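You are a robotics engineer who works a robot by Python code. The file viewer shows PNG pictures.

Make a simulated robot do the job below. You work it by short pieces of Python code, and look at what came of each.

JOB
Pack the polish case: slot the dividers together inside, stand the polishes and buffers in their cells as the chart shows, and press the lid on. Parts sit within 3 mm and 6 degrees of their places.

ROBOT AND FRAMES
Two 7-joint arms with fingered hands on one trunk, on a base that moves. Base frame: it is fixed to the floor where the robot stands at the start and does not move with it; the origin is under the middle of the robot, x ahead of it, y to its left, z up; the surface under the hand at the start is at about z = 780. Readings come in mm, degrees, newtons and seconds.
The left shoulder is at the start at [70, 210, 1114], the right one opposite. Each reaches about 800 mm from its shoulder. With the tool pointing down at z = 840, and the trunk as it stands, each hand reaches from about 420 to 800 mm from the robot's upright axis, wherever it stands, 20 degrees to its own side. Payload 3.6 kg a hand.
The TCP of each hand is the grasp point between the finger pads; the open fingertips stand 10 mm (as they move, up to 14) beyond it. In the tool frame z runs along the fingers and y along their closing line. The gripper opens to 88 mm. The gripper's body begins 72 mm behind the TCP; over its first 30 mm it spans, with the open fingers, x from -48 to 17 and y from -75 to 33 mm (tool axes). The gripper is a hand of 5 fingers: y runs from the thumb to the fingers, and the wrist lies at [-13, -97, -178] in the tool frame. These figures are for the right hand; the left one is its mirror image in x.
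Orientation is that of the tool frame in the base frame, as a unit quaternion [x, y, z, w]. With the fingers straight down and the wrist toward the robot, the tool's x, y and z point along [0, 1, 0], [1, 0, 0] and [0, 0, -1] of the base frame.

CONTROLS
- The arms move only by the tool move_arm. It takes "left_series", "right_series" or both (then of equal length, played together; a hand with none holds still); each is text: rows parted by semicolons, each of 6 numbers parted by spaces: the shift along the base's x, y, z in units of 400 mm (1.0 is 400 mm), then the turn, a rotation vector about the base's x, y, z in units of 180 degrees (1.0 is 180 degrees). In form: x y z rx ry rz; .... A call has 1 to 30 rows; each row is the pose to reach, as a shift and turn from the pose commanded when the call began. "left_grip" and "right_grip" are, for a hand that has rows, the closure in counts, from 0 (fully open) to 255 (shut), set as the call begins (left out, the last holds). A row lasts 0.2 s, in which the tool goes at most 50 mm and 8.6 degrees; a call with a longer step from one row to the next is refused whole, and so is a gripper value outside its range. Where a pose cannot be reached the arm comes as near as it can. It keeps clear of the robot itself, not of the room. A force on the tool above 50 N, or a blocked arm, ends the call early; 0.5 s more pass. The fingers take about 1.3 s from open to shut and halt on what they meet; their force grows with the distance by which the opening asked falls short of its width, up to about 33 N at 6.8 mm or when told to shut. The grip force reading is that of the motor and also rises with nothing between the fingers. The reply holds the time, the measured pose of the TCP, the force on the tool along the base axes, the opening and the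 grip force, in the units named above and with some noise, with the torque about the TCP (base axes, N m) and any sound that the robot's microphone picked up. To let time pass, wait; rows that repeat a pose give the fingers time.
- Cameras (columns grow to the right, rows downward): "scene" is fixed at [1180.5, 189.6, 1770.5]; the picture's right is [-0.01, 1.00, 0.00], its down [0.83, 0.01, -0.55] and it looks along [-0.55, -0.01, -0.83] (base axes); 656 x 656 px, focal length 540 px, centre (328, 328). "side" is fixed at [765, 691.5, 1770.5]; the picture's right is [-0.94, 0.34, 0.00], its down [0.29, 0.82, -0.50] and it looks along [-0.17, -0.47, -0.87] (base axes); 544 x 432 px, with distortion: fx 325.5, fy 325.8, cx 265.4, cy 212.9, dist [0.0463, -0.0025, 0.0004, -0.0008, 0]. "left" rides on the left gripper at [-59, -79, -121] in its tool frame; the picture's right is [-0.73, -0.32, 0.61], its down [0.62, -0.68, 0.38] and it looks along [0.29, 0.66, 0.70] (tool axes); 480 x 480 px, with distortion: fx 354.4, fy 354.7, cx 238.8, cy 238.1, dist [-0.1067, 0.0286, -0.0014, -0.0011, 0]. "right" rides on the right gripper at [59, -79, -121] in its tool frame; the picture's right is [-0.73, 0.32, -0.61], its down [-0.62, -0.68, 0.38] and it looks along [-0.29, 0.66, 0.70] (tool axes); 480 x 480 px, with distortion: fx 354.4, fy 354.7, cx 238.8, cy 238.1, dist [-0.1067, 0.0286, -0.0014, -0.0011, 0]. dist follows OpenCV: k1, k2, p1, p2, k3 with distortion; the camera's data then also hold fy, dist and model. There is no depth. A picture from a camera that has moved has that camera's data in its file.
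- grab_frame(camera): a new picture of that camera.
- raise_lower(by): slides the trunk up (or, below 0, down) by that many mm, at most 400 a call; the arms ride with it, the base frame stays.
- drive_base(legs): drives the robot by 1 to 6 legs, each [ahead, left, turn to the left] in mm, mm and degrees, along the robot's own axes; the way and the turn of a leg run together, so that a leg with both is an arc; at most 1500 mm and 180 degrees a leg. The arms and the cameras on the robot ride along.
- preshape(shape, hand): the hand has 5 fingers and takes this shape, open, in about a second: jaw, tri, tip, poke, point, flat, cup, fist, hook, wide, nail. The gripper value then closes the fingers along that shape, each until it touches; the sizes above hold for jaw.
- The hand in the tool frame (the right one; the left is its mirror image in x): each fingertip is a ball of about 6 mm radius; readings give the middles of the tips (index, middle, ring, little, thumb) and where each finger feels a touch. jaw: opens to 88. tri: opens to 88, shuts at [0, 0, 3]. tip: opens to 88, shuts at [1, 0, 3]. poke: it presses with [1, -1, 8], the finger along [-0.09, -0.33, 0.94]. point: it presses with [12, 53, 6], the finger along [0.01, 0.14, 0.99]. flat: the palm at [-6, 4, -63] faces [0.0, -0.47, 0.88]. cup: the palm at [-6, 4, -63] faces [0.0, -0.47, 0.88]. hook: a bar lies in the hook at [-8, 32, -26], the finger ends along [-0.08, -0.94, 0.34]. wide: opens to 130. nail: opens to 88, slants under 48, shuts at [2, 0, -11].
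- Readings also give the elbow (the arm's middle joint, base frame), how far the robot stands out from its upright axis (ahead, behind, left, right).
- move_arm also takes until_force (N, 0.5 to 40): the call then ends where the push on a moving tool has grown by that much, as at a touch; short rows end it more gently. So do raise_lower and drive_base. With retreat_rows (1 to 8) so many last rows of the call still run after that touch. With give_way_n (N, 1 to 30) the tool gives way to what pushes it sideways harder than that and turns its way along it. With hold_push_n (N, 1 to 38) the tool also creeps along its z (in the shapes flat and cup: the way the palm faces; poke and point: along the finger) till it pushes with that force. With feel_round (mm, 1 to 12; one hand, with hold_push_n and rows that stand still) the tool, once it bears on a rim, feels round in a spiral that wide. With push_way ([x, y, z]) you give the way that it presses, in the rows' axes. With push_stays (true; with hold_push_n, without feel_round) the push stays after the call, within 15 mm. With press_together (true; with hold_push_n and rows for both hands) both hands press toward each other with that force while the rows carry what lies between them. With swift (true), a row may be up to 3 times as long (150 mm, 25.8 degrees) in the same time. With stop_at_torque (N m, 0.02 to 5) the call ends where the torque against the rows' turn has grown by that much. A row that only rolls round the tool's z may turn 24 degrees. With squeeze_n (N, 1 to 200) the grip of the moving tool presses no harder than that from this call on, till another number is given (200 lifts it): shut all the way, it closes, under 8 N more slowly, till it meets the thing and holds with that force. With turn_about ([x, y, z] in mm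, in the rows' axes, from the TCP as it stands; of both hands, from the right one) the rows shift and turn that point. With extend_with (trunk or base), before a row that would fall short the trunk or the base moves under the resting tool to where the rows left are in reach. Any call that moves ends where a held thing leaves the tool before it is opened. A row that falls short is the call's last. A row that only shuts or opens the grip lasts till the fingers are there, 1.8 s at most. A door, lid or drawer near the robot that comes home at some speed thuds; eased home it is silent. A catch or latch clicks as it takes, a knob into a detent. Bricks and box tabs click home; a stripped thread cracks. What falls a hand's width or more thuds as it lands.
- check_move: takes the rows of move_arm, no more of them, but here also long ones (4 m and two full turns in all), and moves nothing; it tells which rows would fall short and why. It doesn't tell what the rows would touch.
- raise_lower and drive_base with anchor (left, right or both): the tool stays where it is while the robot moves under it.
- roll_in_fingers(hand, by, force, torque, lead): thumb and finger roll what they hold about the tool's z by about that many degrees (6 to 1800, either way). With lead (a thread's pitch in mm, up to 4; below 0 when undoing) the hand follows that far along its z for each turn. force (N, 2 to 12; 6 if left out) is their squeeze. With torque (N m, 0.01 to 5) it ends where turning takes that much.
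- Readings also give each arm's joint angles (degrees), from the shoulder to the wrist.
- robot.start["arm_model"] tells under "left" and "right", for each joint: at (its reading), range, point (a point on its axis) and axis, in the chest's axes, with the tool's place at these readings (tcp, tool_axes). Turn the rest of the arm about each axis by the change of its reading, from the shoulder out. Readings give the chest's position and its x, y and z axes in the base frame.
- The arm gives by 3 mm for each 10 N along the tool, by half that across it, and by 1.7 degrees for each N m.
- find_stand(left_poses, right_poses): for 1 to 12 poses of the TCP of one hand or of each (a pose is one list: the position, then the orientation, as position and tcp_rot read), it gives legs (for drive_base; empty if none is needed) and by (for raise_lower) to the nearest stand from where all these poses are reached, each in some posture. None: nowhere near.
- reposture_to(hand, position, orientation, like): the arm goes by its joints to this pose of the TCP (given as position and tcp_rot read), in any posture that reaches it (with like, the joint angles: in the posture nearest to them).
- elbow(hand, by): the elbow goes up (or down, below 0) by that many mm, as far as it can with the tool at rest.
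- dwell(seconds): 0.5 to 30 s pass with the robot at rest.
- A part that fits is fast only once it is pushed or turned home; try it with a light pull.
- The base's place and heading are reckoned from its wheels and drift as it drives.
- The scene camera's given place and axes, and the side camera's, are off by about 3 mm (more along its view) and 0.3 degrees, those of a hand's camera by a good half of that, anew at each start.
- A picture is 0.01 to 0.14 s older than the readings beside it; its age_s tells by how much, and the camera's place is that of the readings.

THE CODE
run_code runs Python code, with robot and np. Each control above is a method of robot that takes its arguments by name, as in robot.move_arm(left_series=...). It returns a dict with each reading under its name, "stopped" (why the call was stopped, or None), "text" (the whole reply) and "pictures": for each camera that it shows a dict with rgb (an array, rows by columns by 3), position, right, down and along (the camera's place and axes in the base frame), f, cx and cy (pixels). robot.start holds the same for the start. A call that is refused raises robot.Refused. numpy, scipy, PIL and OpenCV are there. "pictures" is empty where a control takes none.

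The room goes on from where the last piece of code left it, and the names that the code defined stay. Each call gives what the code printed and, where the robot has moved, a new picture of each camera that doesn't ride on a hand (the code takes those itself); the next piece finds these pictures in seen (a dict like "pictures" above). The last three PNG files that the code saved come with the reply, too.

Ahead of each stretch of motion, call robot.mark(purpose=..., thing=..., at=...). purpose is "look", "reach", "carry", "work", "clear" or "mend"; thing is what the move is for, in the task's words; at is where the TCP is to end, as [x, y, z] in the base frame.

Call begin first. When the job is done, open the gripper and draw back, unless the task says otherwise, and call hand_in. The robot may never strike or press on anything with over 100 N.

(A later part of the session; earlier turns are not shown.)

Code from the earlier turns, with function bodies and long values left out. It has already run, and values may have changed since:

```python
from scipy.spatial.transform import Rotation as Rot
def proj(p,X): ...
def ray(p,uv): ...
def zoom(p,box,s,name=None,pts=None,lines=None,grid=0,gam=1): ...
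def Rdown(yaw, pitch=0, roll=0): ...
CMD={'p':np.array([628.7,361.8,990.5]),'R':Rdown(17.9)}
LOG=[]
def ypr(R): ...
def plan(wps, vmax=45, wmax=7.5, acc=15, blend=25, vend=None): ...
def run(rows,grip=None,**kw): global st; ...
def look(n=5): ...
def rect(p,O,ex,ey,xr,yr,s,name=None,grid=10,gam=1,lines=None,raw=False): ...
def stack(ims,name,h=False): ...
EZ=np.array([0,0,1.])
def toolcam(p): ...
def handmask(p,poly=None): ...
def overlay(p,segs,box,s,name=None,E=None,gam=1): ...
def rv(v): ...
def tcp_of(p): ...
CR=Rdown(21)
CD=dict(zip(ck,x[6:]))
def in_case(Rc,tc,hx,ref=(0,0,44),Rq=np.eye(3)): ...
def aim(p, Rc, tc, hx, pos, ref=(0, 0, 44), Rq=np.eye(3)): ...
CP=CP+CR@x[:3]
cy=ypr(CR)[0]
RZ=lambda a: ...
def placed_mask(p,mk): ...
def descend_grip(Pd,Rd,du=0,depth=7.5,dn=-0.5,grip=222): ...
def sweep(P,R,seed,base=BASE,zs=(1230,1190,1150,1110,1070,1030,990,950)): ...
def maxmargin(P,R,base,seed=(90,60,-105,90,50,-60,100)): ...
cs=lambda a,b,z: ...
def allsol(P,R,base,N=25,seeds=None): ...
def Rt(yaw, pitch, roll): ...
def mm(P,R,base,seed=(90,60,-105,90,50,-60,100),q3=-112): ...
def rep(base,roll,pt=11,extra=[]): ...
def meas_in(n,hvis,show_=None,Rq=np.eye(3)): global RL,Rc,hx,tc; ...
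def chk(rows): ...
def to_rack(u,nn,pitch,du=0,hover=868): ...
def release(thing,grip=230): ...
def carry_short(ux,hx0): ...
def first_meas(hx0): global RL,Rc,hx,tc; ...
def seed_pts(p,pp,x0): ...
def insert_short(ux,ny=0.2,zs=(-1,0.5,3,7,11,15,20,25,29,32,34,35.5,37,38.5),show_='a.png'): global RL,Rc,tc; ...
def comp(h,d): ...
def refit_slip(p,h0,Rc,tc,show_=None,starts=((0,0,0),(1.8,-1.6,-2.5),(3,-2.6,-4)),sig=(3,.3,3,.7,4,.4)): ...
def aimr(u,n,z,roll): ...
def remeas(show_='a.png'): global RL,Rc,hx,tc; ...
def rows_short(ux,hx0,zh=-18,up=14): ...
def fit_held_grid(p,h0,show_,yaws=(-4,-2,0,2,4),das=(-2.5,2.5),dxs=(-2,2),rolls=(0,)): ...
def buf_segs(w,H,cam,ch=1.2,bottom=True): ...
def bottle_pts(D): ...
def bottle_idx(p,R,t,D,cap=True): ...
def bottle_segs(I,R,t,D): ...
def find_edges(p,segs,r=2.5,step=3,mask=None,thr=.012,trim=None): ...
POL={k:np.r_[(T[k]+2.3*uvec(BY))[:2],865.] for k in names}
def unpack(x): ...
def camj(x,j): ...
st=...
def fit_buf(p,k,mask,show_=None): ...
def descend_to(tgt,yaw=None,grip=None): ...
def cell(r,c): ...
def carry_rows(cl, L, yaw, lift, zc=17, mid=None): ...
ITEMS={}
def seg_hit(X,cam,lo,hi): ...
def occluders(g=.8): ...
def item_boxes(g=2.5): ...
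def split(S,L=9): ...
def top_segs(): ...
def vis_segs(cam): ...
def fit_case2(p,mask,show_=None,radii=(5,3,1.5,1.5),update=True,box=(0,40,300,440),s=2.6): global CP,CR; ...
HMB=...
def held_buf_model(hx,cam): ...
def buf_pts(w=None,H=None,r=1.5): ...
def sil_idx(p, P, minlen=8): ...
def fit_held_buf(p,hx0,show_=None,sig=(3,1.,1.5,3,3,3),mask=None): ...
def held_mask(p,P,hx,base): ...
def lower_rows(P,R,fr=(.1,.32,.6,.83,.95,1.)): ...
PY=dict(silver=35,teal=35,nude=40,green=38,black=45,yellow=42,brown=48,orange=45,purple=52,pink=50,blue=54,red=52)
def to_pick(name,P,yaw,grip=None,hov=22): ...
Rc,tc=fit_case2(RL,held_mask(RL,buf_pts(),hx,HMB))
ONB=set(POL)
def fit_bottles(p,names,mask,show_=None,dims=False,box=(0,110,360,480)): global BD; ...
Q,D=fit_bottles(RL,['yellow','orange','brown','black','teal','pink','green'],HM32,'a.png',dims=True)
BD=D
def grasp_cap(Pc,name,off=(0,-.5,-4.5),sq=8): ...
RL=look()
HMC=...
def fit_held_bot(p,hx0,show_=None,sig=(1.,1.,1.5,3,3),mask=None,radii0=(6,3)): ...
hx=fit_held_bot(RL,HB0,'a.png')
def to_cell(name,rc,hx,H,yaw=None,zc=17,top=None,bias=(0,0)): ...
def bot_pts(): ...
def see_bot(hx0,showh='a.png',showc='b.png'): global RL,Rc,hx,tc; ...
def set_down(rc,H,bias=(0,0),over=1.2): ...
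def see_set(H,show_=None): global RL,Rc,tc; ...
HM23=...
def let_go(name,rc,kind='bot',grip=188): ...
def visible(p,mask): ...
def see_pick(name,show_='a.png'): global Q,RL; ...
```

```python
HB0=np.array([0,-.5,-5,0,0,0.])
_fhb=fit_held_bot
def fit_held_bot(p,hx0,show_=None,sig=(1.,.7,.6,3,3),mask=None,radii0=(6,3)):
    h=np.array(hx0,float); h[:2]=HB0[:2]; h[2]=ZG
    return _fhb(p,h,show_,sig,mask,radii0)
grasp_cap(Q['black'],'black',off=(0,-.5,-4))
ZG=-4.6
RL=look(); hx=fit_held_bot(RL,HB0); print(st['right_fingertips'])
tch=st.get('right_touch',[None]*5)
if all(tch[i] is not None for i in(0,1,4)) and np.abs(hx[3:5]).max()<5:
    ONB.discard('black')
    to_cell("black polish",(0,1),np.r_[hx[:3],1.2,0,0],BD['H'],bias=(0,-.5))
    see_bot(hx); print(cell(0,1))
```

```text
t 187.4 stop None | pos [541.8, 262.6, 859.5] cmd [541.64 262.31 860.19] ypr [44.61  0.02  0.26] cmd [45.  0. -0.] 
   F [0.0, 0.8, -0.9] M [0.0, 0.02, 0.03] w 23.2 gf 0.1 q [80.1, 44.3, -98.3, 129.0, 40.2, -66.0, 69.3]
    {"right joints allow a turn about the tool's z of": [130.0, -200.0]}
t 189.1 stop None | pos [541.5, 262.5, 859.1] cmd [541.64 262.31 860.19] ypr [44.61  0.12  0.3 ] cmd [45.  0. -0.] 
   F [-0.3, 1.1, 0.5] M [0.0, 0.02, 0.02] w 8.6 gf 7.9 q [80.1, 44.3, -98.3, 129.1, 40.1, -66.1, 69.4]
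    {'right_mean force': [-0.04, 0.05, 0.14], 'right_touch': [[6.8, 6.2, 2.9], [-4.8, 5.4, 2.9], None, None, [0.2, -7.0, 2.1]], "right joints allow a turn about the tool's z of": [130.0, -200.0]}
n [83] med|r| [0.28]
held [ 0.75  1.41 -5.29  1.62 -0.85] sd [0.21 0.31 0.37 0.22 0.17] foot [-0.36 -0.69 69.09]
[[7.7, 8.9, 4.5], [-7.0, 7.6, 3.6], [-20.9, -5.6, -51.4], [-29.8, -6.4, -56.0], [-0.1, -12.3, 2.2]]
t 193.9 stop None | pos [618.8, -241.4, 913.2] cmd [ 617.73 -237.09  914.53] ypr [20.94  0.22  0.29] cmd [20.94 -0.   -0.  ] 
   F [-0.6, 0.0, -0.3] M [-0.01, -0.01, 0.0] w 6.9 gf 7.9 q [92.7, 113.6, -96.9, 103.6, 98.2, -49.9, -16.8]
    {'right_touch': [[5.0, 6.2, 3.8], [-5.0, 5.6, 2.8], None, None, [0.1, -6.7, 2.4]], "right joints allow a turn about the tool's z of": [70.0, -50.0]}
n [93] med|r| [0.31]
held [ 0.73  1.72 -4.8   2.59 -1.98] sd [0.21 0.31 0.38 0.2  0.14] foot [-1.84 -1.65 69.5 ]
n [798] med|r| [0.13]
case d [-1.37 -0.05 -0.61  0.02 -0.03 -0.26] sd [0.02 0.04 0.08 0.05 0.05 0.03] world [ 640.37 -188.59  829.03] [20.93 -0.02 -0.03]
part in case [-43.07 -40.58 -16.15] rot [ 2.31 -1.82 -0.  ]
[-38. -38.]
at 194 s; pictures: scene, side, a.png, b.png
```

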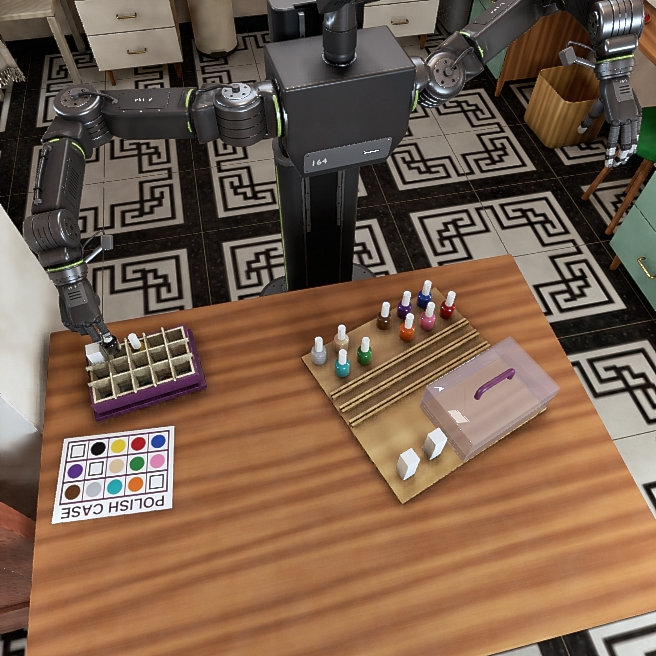

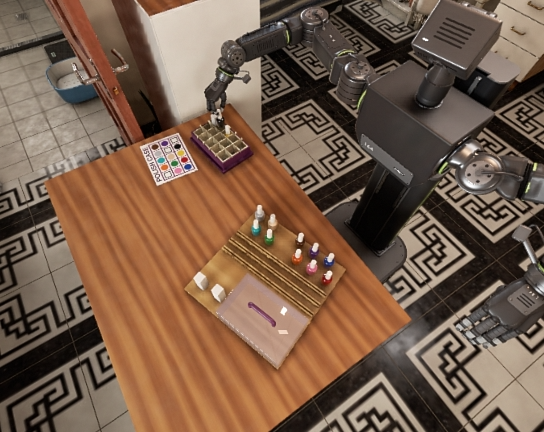

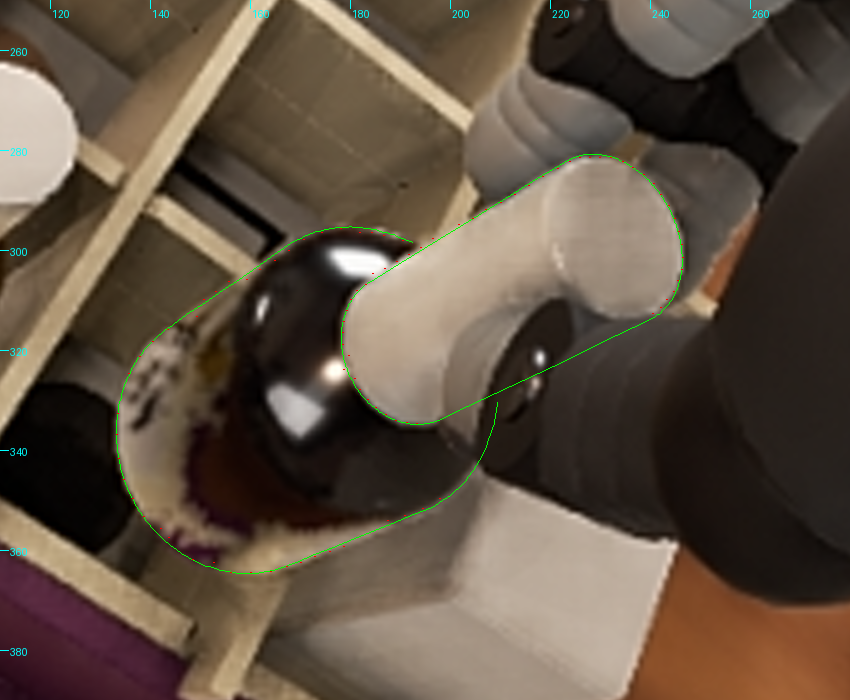

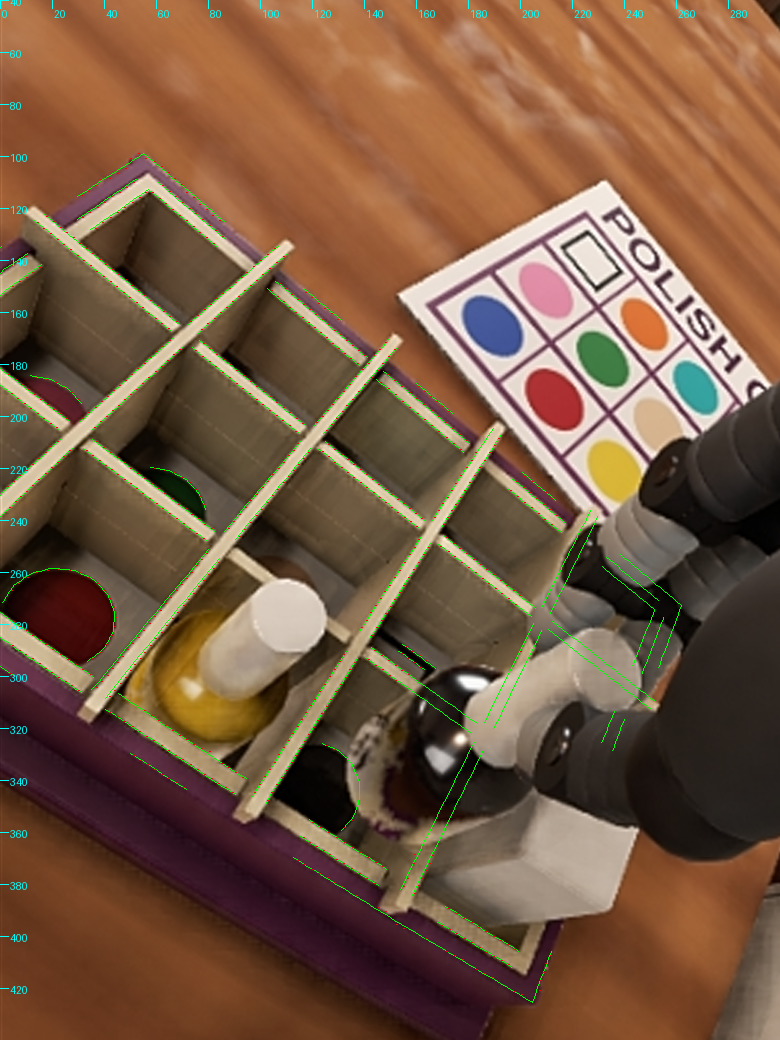

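```python
def trim(rc,H,zc=13.5,bias=(0,0)):
    Rp=Rc.T@rv(hx[3:6]); psi=np.degrees(np.arctan2(Rp[1,0]-Rp[0,1],Rp[0,0]+Rp[1,1]))
    Rq=rv([0,0,psi]) if H>73.5 else rv([0,0,90*round(psi/90)])
    P_,R_=aim(RL,Rc,tc,hx,np.r_[cell(*rc)+bias,-zc],ref=(0,0,H),Rq=Rq)
    run(lower_rows(P_,R_,fr=(.3,1.)))
trim((0,1),BD['H'],bias=(0,-.5)); see_bot(hx,None,'b.png')
```

```text
t 194.7 stop None | pos [616.2, -236.0, 911.2] cmd [ 616.03 -234.66  911.89] ypr [20.73  2.44  2.11] cmd [20.91  2.31  1.82] 
   F [0.8, 0.2, -1.3] M [-0.01, 0.01, 0.03] w 6.8 gf 7.9 q [93.6, 114.7, -98.5, 104.0, 100.9, -47.7, -18.5]
    {'right_touch': [[5.1, 6.2, 4.0], [-4.7, 6.5, 2.6], None, None, [-0.1, -6.7, 2.4]], "right joints allow a turn about the tool's z of": [80.0, -60.0]}
n [97] med|r| [0.27]
held [ 0.65  1.77 -4.75  2.95 -1.69] sd [0.2  0.31 0.38 0.19 0.13] foot [-1.55 -2.05 69.54]
n [791] med|r| [0.15]
case d [ 1.96 -0.31  0.41  0.08  0.02 -0.01] sd [0.02 0.04 0.08 0.05 0.05 0.03] world [ 639.39 -186.88  828.62] [20.93 -0.08  0.02]
part in case [-35.77 -38.64 -13.56] rot [ 0.54  0.35 -0.08]
at 195 s; pictures: scene, side, b.png
```

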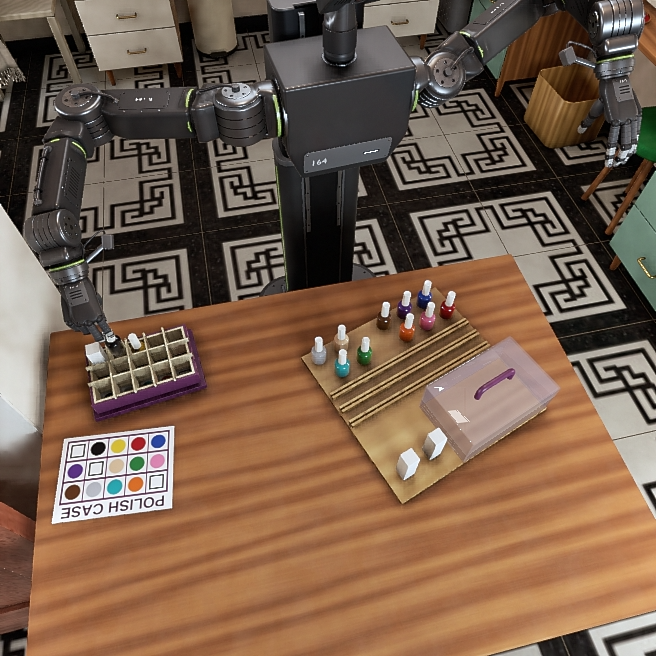

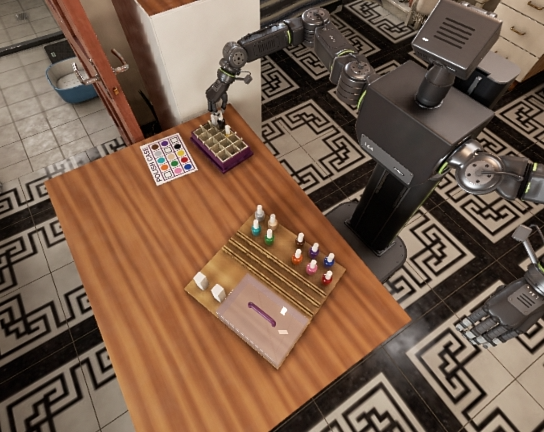

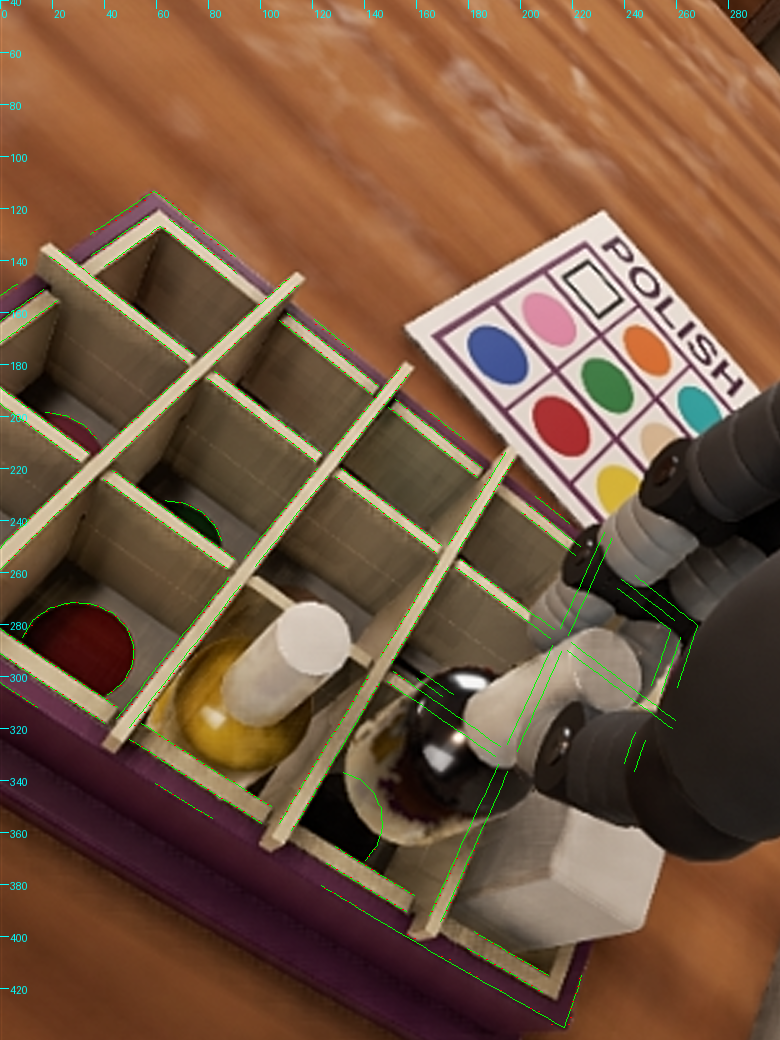

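```python
set_down((0,1),BD['H'],bias=(.9,-.5),over=1.5); pp=see_set(BD['H'],'a.png')
```

```text
t 198.3 stop stopped in row 15 (right hand): the force on the tool changed by as much as was asked; the commanded pose now lies on the row's line, as far along as the tool got | pos [616.7, -236.4, 866.0] cmd [ 616.7 -236.4  866. ] ypr [20.83  3.06  1.41] cmd [20.83  3.06  1.41] 
   F [0.0, 0.7, 1.7] M [-0.04, 0.02, -0.02] w 6.8 gf 8.1 q [93.1, 113.6, -106.5, 102.8, 100.9, -38.8, -21.3]
    {'right_touch': [[5.3, 5.7, 3.8], [-5.0, 5.5, 4.4], None, None, [-0.9, -7.2, 2.9]], "right joints allow a turn about the tool's z of": [80.0, -60.0], 'stopped in row 15 (right hand)': "the force on the tool changed by as much as was asked; the commanded pose now lies on the row's line, as far along as the tool got"}
went down 45.88769641003762 of 48.79635620235149
n [833] med|r| [0.14]
case d [-0.94 -0.8   0.24  0.11 -0.02  0.09] sd [0.02 0.04 0.06 0.04 0.04 0.03] world [ 638.97 -188.04  828.38] [20.84 -0.11 -0.02]
part in case [-36.9  -37.34  32.64] rot [-0.08 -0.27 -0.1 ]
at 198 s; pictures: scene, side, a.png
```

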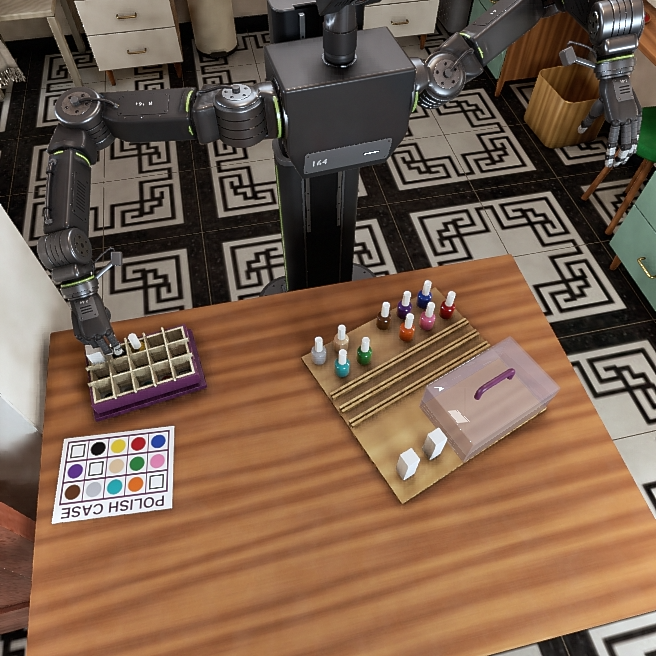

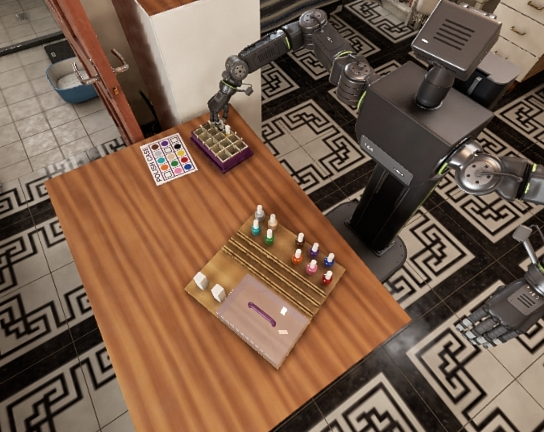

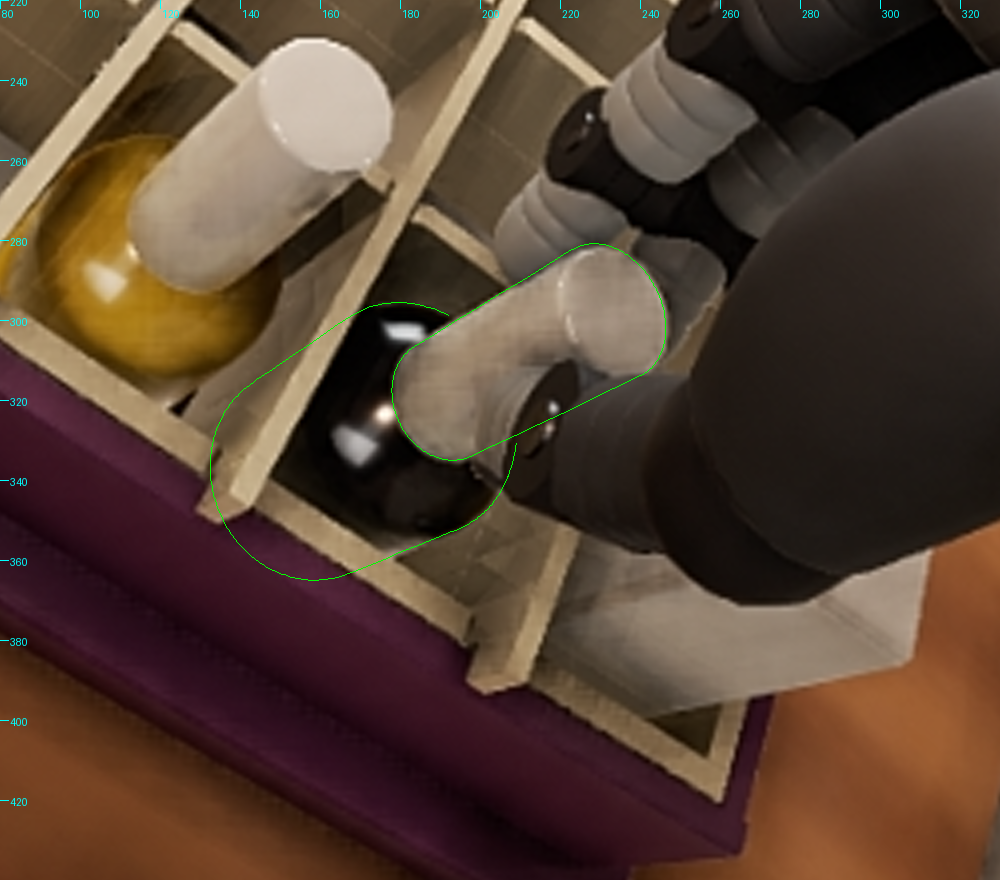

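```python
Tc=toolcam(RL); print(st['right_fingertips'])
def on_x(uv,x):
    o=Tc['position']; d=ray(Tc,np.array(uv,float)); d=d[1] if isinstance(d,tuple) else d
    return o+d*(x-o[0])/d[0]
ims=[]
for x in (0,6.5):
    ims.append(rect(Tc,np.array([x,0,0.]),np.array([0,1,0.]),np.array([0,0,1.]),(-50,45),(-45,25),9,grid=10,gam=.6))
stack(ims,'a.png')
```

```text
[[7.3, 9.6, 3.3], [-7.6, 8.2, 4.1], [-22.3, -4.1, -54.8], [-30.8, -3.8, -59.3], [-0.3, -12.0, 2.1]]
at 198 s; pictures: a.png
```

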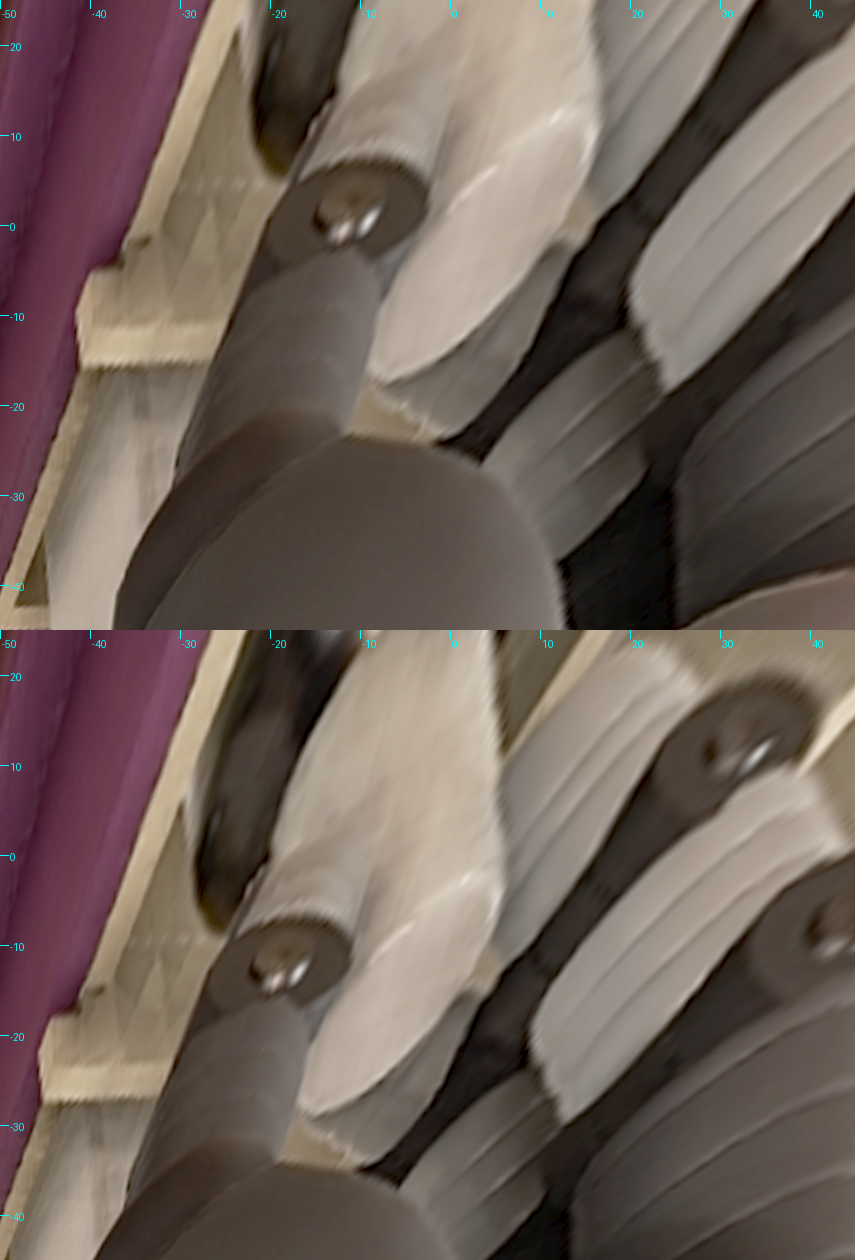

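```python
def to_cell(name,rc,hx,H,yaw=None,zc=16,top=None,bias=(0,0),pitch=0,off=(0,0)):
    yaw=cy if yaw is None else yaw
    p0=CMD['p'].copy(); y0=ypr(CMD['R'])[0]; R_=Rdown(yaw,pitch)
    foot=hx[:3]+rv(hx[3:6])@[0,0,H]
    P_=CP0+CR0@np.r_[cell(*rc)+bias,-zc]-R_@foot-np.r_[off,0]
    zt=top or (CP0[2]+41+8+foot[2])
    w=[(p0+EZ*92,CMD['R'],30),(np.array([max(672,.5*(p0[0]+P_[0])+25),.5*(p0[1]+P_[1])+30,max(zt,p0[2]+92)+4]),Rdown(.5*(y0+yaw),pitch*.5),200),(np.r_[P_[:2],zt+4],R_,18),(P_,R_)]
    rows=plan(w,acc=12)
    if chk(rows):
        robot.mark(purpose="carry",thing=name,at=list(P_-EZ*(zc+33.5))); run(rows); return True
CP0=np.array([639.0,-187.3,828.8]); CR0=Rdown(20.9)
def take(name):
    global RL,hx
    grasp_cap(Q[name],name,off=(0,-.3,-4))
    RL=look(); hx=fit_held_bot(RL,HB0); print(st['right_fingertips'])
    tch=st.get('right_touch',[None]*5)
    ok=all(tch[i] is not None for i in(0,1,4)) and np.abs(hx[3:5]).max()<5
    if ok: ONB.discard(name)
    return ok
if let_go("black polish",(0,1)):
    to_pick("red polish",POL['red'],PY['red'])
    v=see_pick('red')
    if np.abs(v-[0,0,22]).max()<4:
        print(take('red')); zoom(RL,(100,210,320,400),3.5,'b.png',grid=20)
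```

```text
t 200.0 stop None | pos [616.3, -236.5, 865.5] cmd [ 616.7 -236.4  866. ] ypr [20.83  3.13  1.32] cmd [20.83  3.06  1.41] 
   F [-0.1, -0.1, 0.4] M [-0.01, 0.0, 0.02] w 21.4 gf 0.1 q [93.0, 113.7, -106.5, 102.9, 100.9, -38.8, -21.3]
    {'right_mean force': [0.05, -0.01, 0.6], "right joints allow a turn about the tool's z of": [80.0, -60.0]}
t 205.7 stop None | pos [480.3, 450.5, 882.9] cmd [481.22 450.19 887.  ] ypr [51.83 -0.26  0.4 ] cmd [52.  0. -0.] 
   F [-0.4, -0.8, 0.3] M [0.01, 0.0, 0.02] w 21.4 gf 0.0 q [87.3, 7.2, -98.3, 105.9, 49.4, -69.0, 74.6]
    {"right joints allow a turn about the tool's z of": [60.0, -120.0]}
n [293] med|r| [0.24]
common [ 0.3   0.16 -0.44] sd [0.41 0.4  0.2 ] own [ 0.2   0.24 -0.14  0.39 -0.03 -0.6 ] dims 
['blue', 'pink', 'red'] cap in tool [-0.22 -0.34 19.22]
t 206.9 stop None | pos [482.3, 449.4, 863.5] cmd [481.18 450.05 863.78] ypr [51.83 -0.26  0.4 ] cmd [52.  0. -0.] 
   F [-0.7, 0.3, -0.1] M [0.0, 0.01, -0.01] w 21.4 gf 0.0 q [87.2, 6.9, -101.2, 105.0, 48.0, -66.6, 76.2]
    {"right joints allow a turn about the tool's z of": [60.0, -120.0]}
t 208.2 stop None | pos [482.3, 449.3, 863.4] cmd [481.18 450.05 863.78] ypr [51.83 -0.26  0.4 ] cmd [52.  0. -0.] 
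   F [0.2, 0.5, 0.1] M [0.01, 0.03, -0.02] w 7.3 gf 5.7 q [87.2, 6.9, -101.2, 105.0, 48.0, -66.6, 76.2]
    {'right_mean force': [-0.26, 0.13, 0.15], 'right_touch': [[4.0, 6.3, 4.1], [-5.0, 6.3, 3.5], None, None, [0.1, -7.8, 3.0]], "right joints allow a turn about the tool's z of": [60.0, -120.0]}
n [89] med|r| [0.22]
held [ 1.54 -0.21 -4.01  0.46 -0.91] sd [0.19 0.29 0.36 0.19 0.15] foot [ 0.35 -0.8  70.39]
[[7.7, 8.4, 3.5], [-7.3, 9.8, 3.2], [-21.2, -6.2, -48.2], [-29.8, -6.7, -54.3], [-0.9, -12.3, 2.0]]
True
at 208 s; pictures: scene, side, a.png, b.png
```

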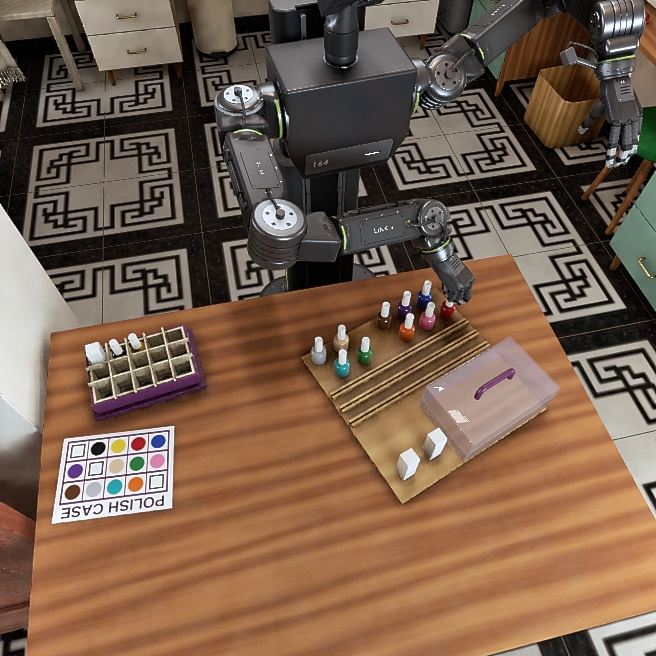

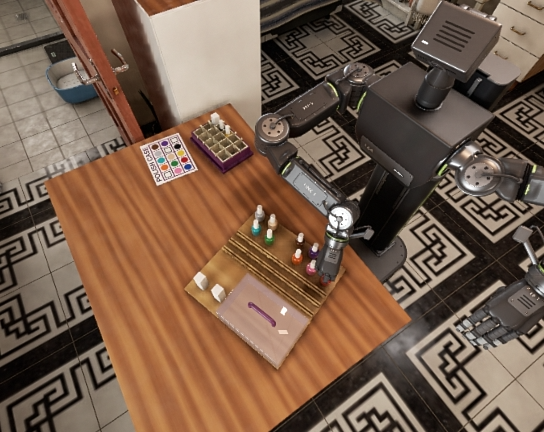

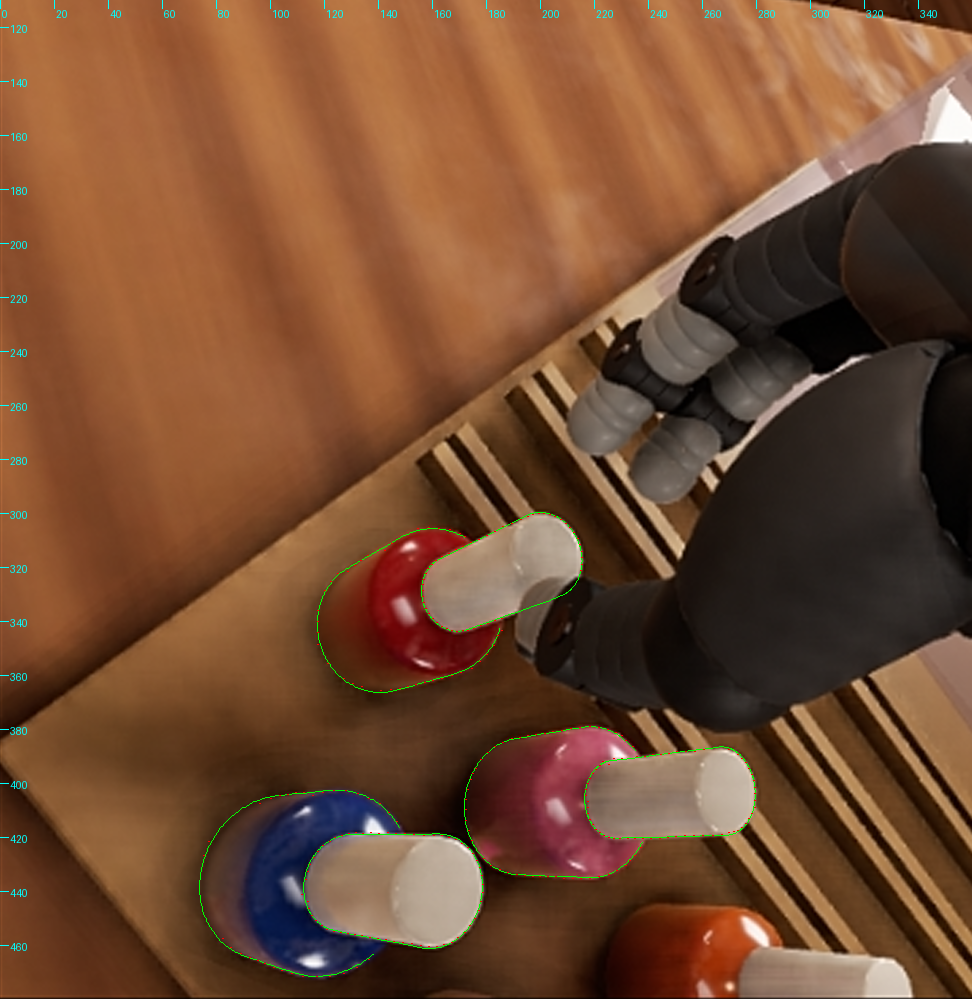

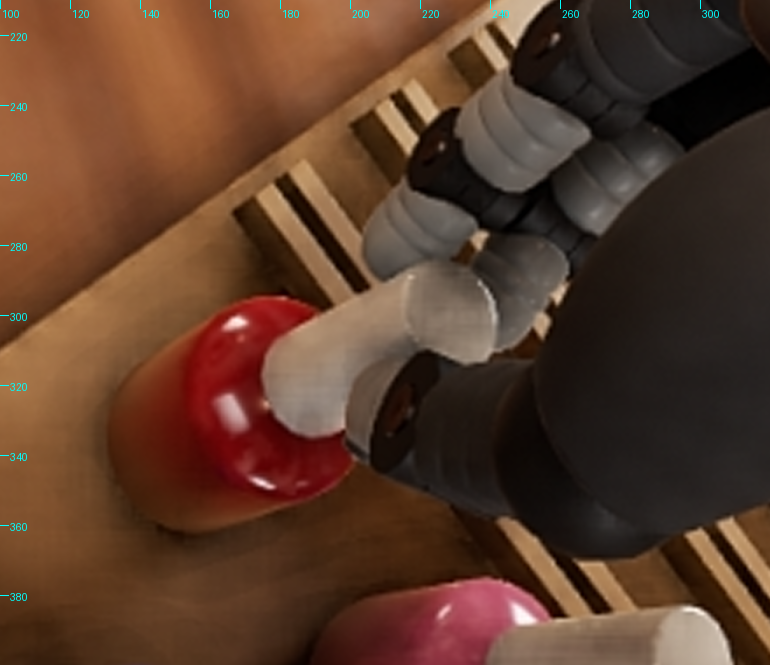

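```python
h=_fhb(RL,np.array([0.2,.5,-2,0,0,0.]),'a.png',(.5,1,3,3,3))
Q2,_=fit_bottles(RL,['pink','blue'],HMC); t,R=tcp_of(RL); print([R.T@(Q2[k]-t) for k in Q2])
for p_,R_,s in LOG[-16:]:
    print(s['clock'],np.round(np.array(s['right_position'])-p_,1),s['chest position'],s['right_grasp_force'])
```

```text
n [90] med|r| [0.25]
held [ 0.99  0.69 -2.85  0.92 -0.68] sd [0.23 0.35 0.45 0.22 0.16] foot [ 0.1  -0.5  71.55]
n [210] med|r| [0.25]
common [ 0.13 -0.21 -0.01] sd [0.49 0.48 0.18] own [-0.15  0.05  0.17 -0.08] dims 
[array([-50.64, -18.82,  -2.06]), array([ -5.98, -55.98,  -1.56])]
168.6 [ 1.9 -0.8 -0.1] [111.1, 188.7, 1130.0] 0.0
169.9 [ 0.5 -0.1 -0.6] [111.1, 188.8, 1130.0] 0.1
171.8 [ 0.4 -0.2 -0.7] [111.1, 188.8, 1130.0] 8.0
176.7 [ 2.  -0.4  0.5] [109.1, 187.7, 1123.6] 8.0
180.2 [0. 0. 0.] [108.7, 187.6, 1122.3] 7.9
181.9 [ 1.2 -1.1 -0.8] [108.7, 187.7, 1122.3] 0.1
186.1 [-0.2  0.5 -0.2] [110.8, 188.3, 1122.7] 0.1
187.4 [ 0.2  0.3 -0.7] [111.0, 188.2, 1128.5] 0.1
189.1 [-0.1  0.2 -1.1] [111.1, 188.1, 1128.5] 7.9
193.9 [ 1.1 -4.3 -1.3] [110.0, 187.1, 1121.2] 7.9
194.7 [ 0.2 -1.3 -0.7] [109.9, 187.1, 1121.2] 7.9
198.3 [0. 0. 0.] [109.2, 187.5, 1118.7] 8.1
200.0 [-0.4 -0.1 -0.5] [109.5, 187.3, 1118.7] 0.1
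205.7 [-0.9  0.3 -4.1] [109.9, 189.9, 1121.8] 0.0
206.9 [ 1.1 -0.6 -0.3] [110.6, 189.3, 1118.1] 0.0
208.2 [ 1.1 -0.7 -0.4] [110.6, 189.3, 1118.1] 5.7
at 208 s; pictures: a.png
```

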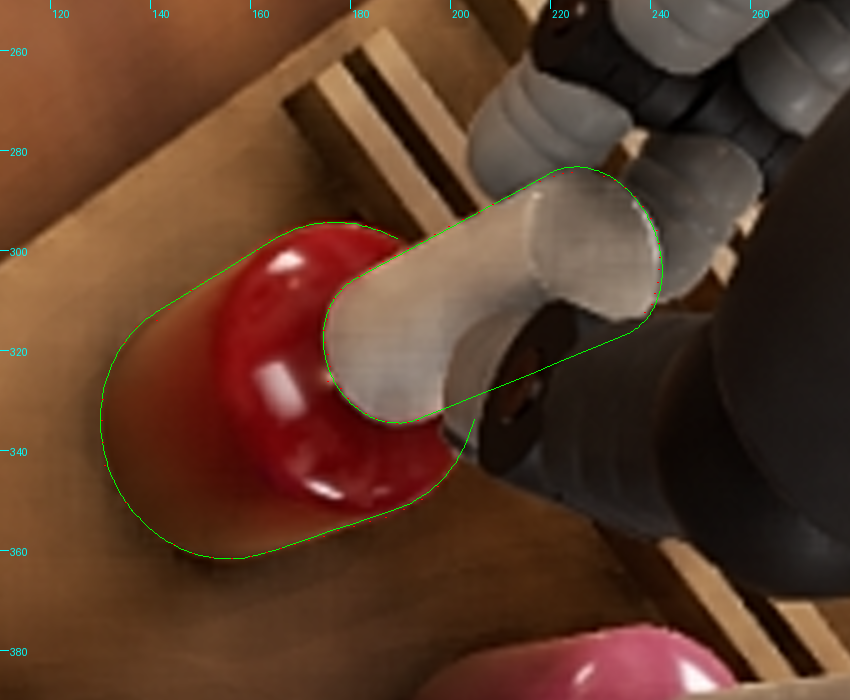

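```python
def plan2(wps,vmax=45,wmax=7.5,acc=12,end=(30,9),start=(0,45)):
    P=[CMD['p']]+[np.array(w[0],float) for w in wps]; Rs=[CMD['R']]+[w[1] for w in wps]
    k=vmax/np.radians(wmax); Qq=np.c_[np.array(P),np.array([Rot.from_matrix(r@CMD['R'].T).as_rotvec() for r in Rs])*k]
    pts=[Qq[0]]
    for i in range(1,len(Qq)-1):
        a,b=Qq[i-1]-Qq[i],Qq[i+1]-Qq[i]; la,lb=np.linalg.norm(a),np.linalg.norm(b)
        r=min(wps[i-1][2] if len(wps[i-1])>2 else 25,la*.5,lb*.5); A=Qq[i]+a/max(la,1e-9)*r;B=Qq[i]+b/max(lb,1e-9)*r
        for t in np.linspace(0,1,13): pts.append((1-t)**2*A+2*t*(1-t)*Qq[i]+t*t*B)
    pts.append(Qq[-1]); pts=np.array(pts); d=np.diff(pts,axis=0)
    s=np.r_[0,np.cumsum(np.maximum(np.linalg.norm(d[:,:3],axis=1),np.linalg.norm(d[:,3:],axis=1))+1e-9)]; L=s[-1]
    g=np.linspace(0,L,4000); e=L-g
    v=np.minimum.reduce([np.full_like(g,vmax),np.sqrt(2*acc*g+4),np.sqrt(end[1]**2+2*acc*np.maximum(e-end[0],0)),np.sqrt(start[1]**2+2*acc*np.maximum(g-start[0],0)),np.sqrt(2*acc*.5*e+4)])
    T=np.r_[0,np.cumsum(np.diff(g)/(.5*(v[1:]+v[:-1])))]; n=int(np.ceil(T[-1]))
    ss=np.interp(np.arange(1,n+1)*T[-1]/n,T,g)
    rows=np.array([np.interp(ss,s,pts[:,j]) for j in range(6)]).T
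    return [(r[:3],Rot.from_rotvec(r[3:]/k).as_matrix()@CMD['R']) for r in rows]
def to_cell(name,rc,hx,H,yaw=None,zc=16,top=None,bias=(0,0),pitch=0,roll=0,go_=True):
    yaw=cy if yaw is None else yaw
    p0=CMD['p'].copy(); y0=ypr(CMD['R'])[0]; R_=Rdown(yaw,pitch,roll)
    foot=hx[:3]+rv(hx[3:6])@[0,0,H]
    P_=CP0+CR0@np.r_[cell(*rc)+bias,-zc]-R_@foot
    zt=top or (CP0[2]+41+7+foot[2])
    w=[(p0+EZ*92,CMD['R'],30),(np.array([max(680,.5*(p0[0]+P_[0])+25),.5*(p0[1]+P_[1])+30,max(zt,p0[2]+92)+4]),Rdown(.5*(y0+yaw),pitch*.5),200),(np.r_[P_[:2],zt+5],R_,18),(P_,R_)]
    for vm in (45,47,49):
        rows=plan2(w,vmax=vm,end=(26,10))
        if len(rows)<=30: break
    print('rows',len(rows))
    if chk(rows) and go_:
        robot.mark(purpose="carry",thing=name,at=list(P_-EZ*(zc+33.5))); run(rows); return True
ZG=-2.5; hx=h.copy()
to_cell("red polish",(0,3),np.r_[hx[:3],2,-.7,0],BD['H'],pitch=2,roll=.7)
see_bot(hx); print(cell(0,3))
```

```text
rows 24
t 214.2 stop None | pos [589.4, -167.0, 916.3] cmd [ 589.74 -166.46  916.33] ypr [20.61  1.77  0.67] cmd [20.94  2.    0.7 ] 
   F [0.6, -0.3, -0.1] M [-0.03, -0.02, 0.01] w 7.6 gf 7.8 q [99.9, 118.3, -101.7, 121.5, 84.5, -51.0, 1.0]
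    {'right_touch': [[6.2, 6.5, 2.7], [-5.2, 6.1, 2.9], None, None, [1.2, -7.3, 2.1]], "right joints allow a turn about the tool's z of": [60.0, -70.0]}
n [96] med|r| [0.32]
held [ 1.47  0.6  -3.31  2.41 -0.53] sd [0.2  0.29 0.37 0.19 0.14] foot [ 0.77 -2.53 71.03]
n [602] med|r| [0.19]
case d [-0.15  0.46 -0.8  -0.03 -0.17  0.07] sd [0.03 0.05 0.09 0.06 0.06 0.03] world [ 639.46 -188.02  829.19] [20.77  0.03 -0.17]
part in case [ 38.96 -40.79 -16.3 ] rot [ 0.6   0.42 -0.03]
[ 38. -38.]
at 214 s; pictures: scene, side, a.png, b.png
```

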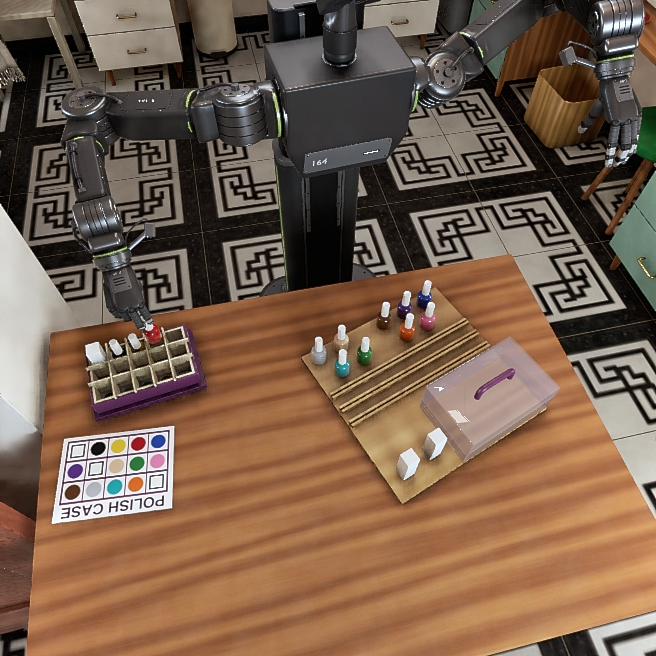

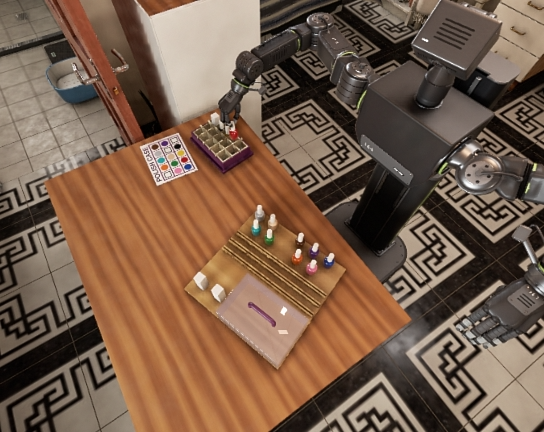

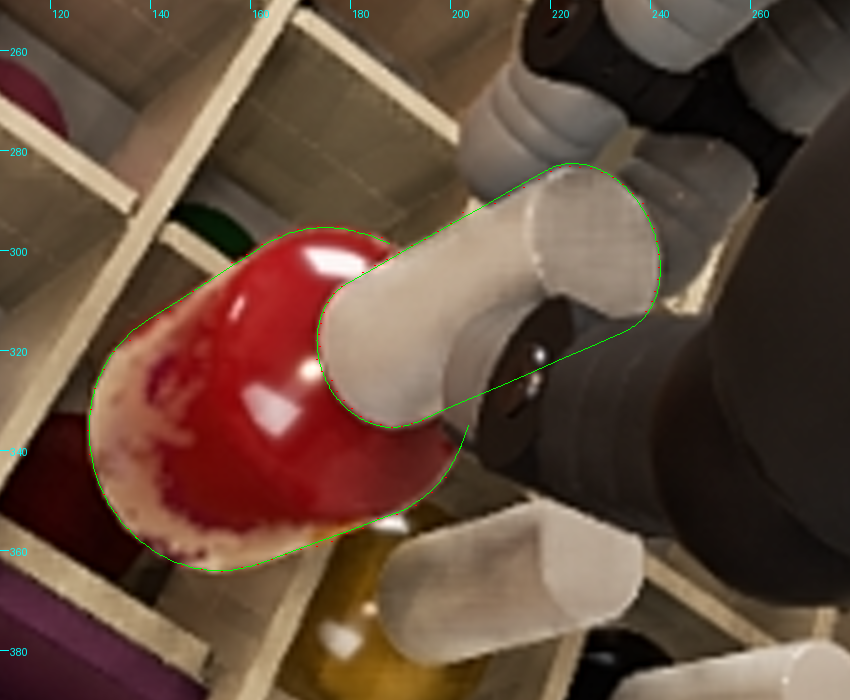

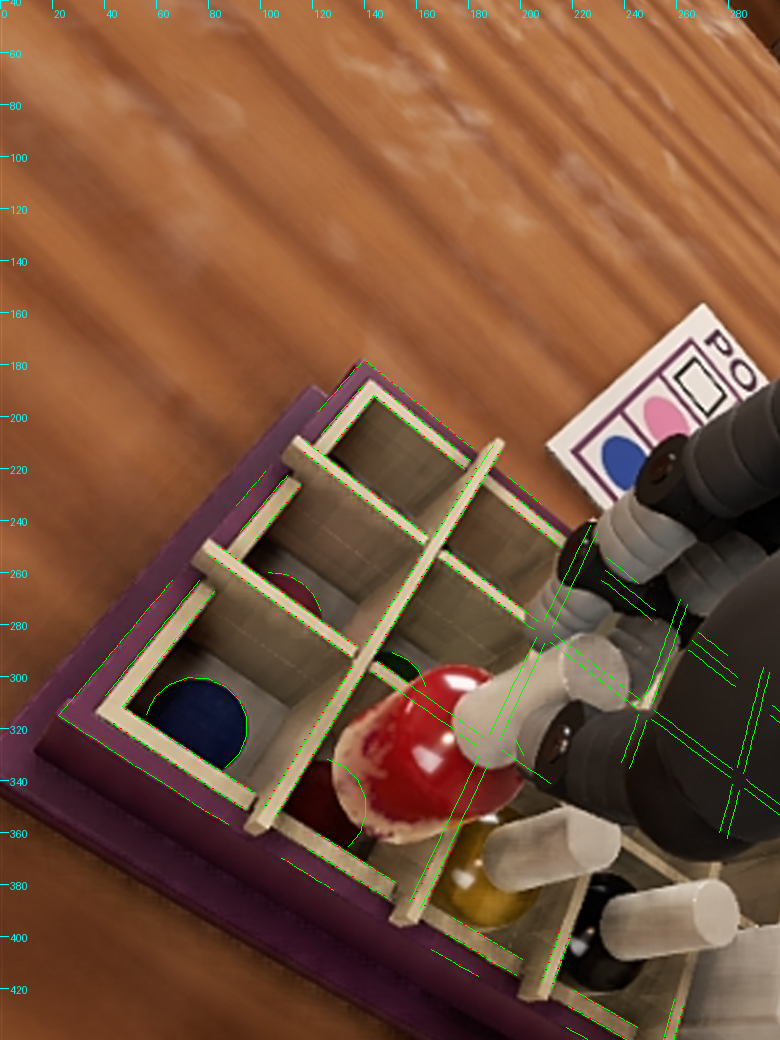

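```python
set_down((0,3),BD['H'],bias=(.3,-.4),over=1.0); pp=see_set(BD['H'],'a.png')
```

```text
t 217.8 stop stopped in row 15 (right hand): the force on the tool changed by as much as was asked; the commanded pose now lies on the row's line, as far along as the tool got | pos [590.9, -165.3, 869.0] cmd [ 590.9 -165.3  869. ] ypr [20.7   2.57  0.52] cmd [20.7   2.57  0.52] 
   F [-1.1, -0.4, 1.9] M [-0.02, -0.04, 0.01] w 5.6 gf 7.7 q [97.5, 117.0, -109.1, 120.0, 79.9, -41.4, 2.2]
    {'right_touch': [[6.0, 6.0, 3.5], [-4.9, 4.9, 4.0], None, None, [0.7, -6.3, 3.1]], "right joints allow a turn about the tool's z of": [60.0, -80.0], 'stopped in row 15 (right hand)': "the force on the tool changed by as much as was asked; the commanded pose now lies on the row's line, as far along as the tool got"}
went down 47.32850878158558 of 51.0200394041284
n [594] med|r| [0.29]
case d [ 1.32  0.36  1.09  0.15  0.24 -0.15] sd [0.03 0.04 0.07 0.05 0.06 0.03] world [ 639.32 -186.66  828.1 ] [20.92 -0.15  0.24]
part in case [ 39.68 -36.47  31.23] rot [-0.3  -0.22  0.15]
at 218 s; pictures: scene, side, a.png
```

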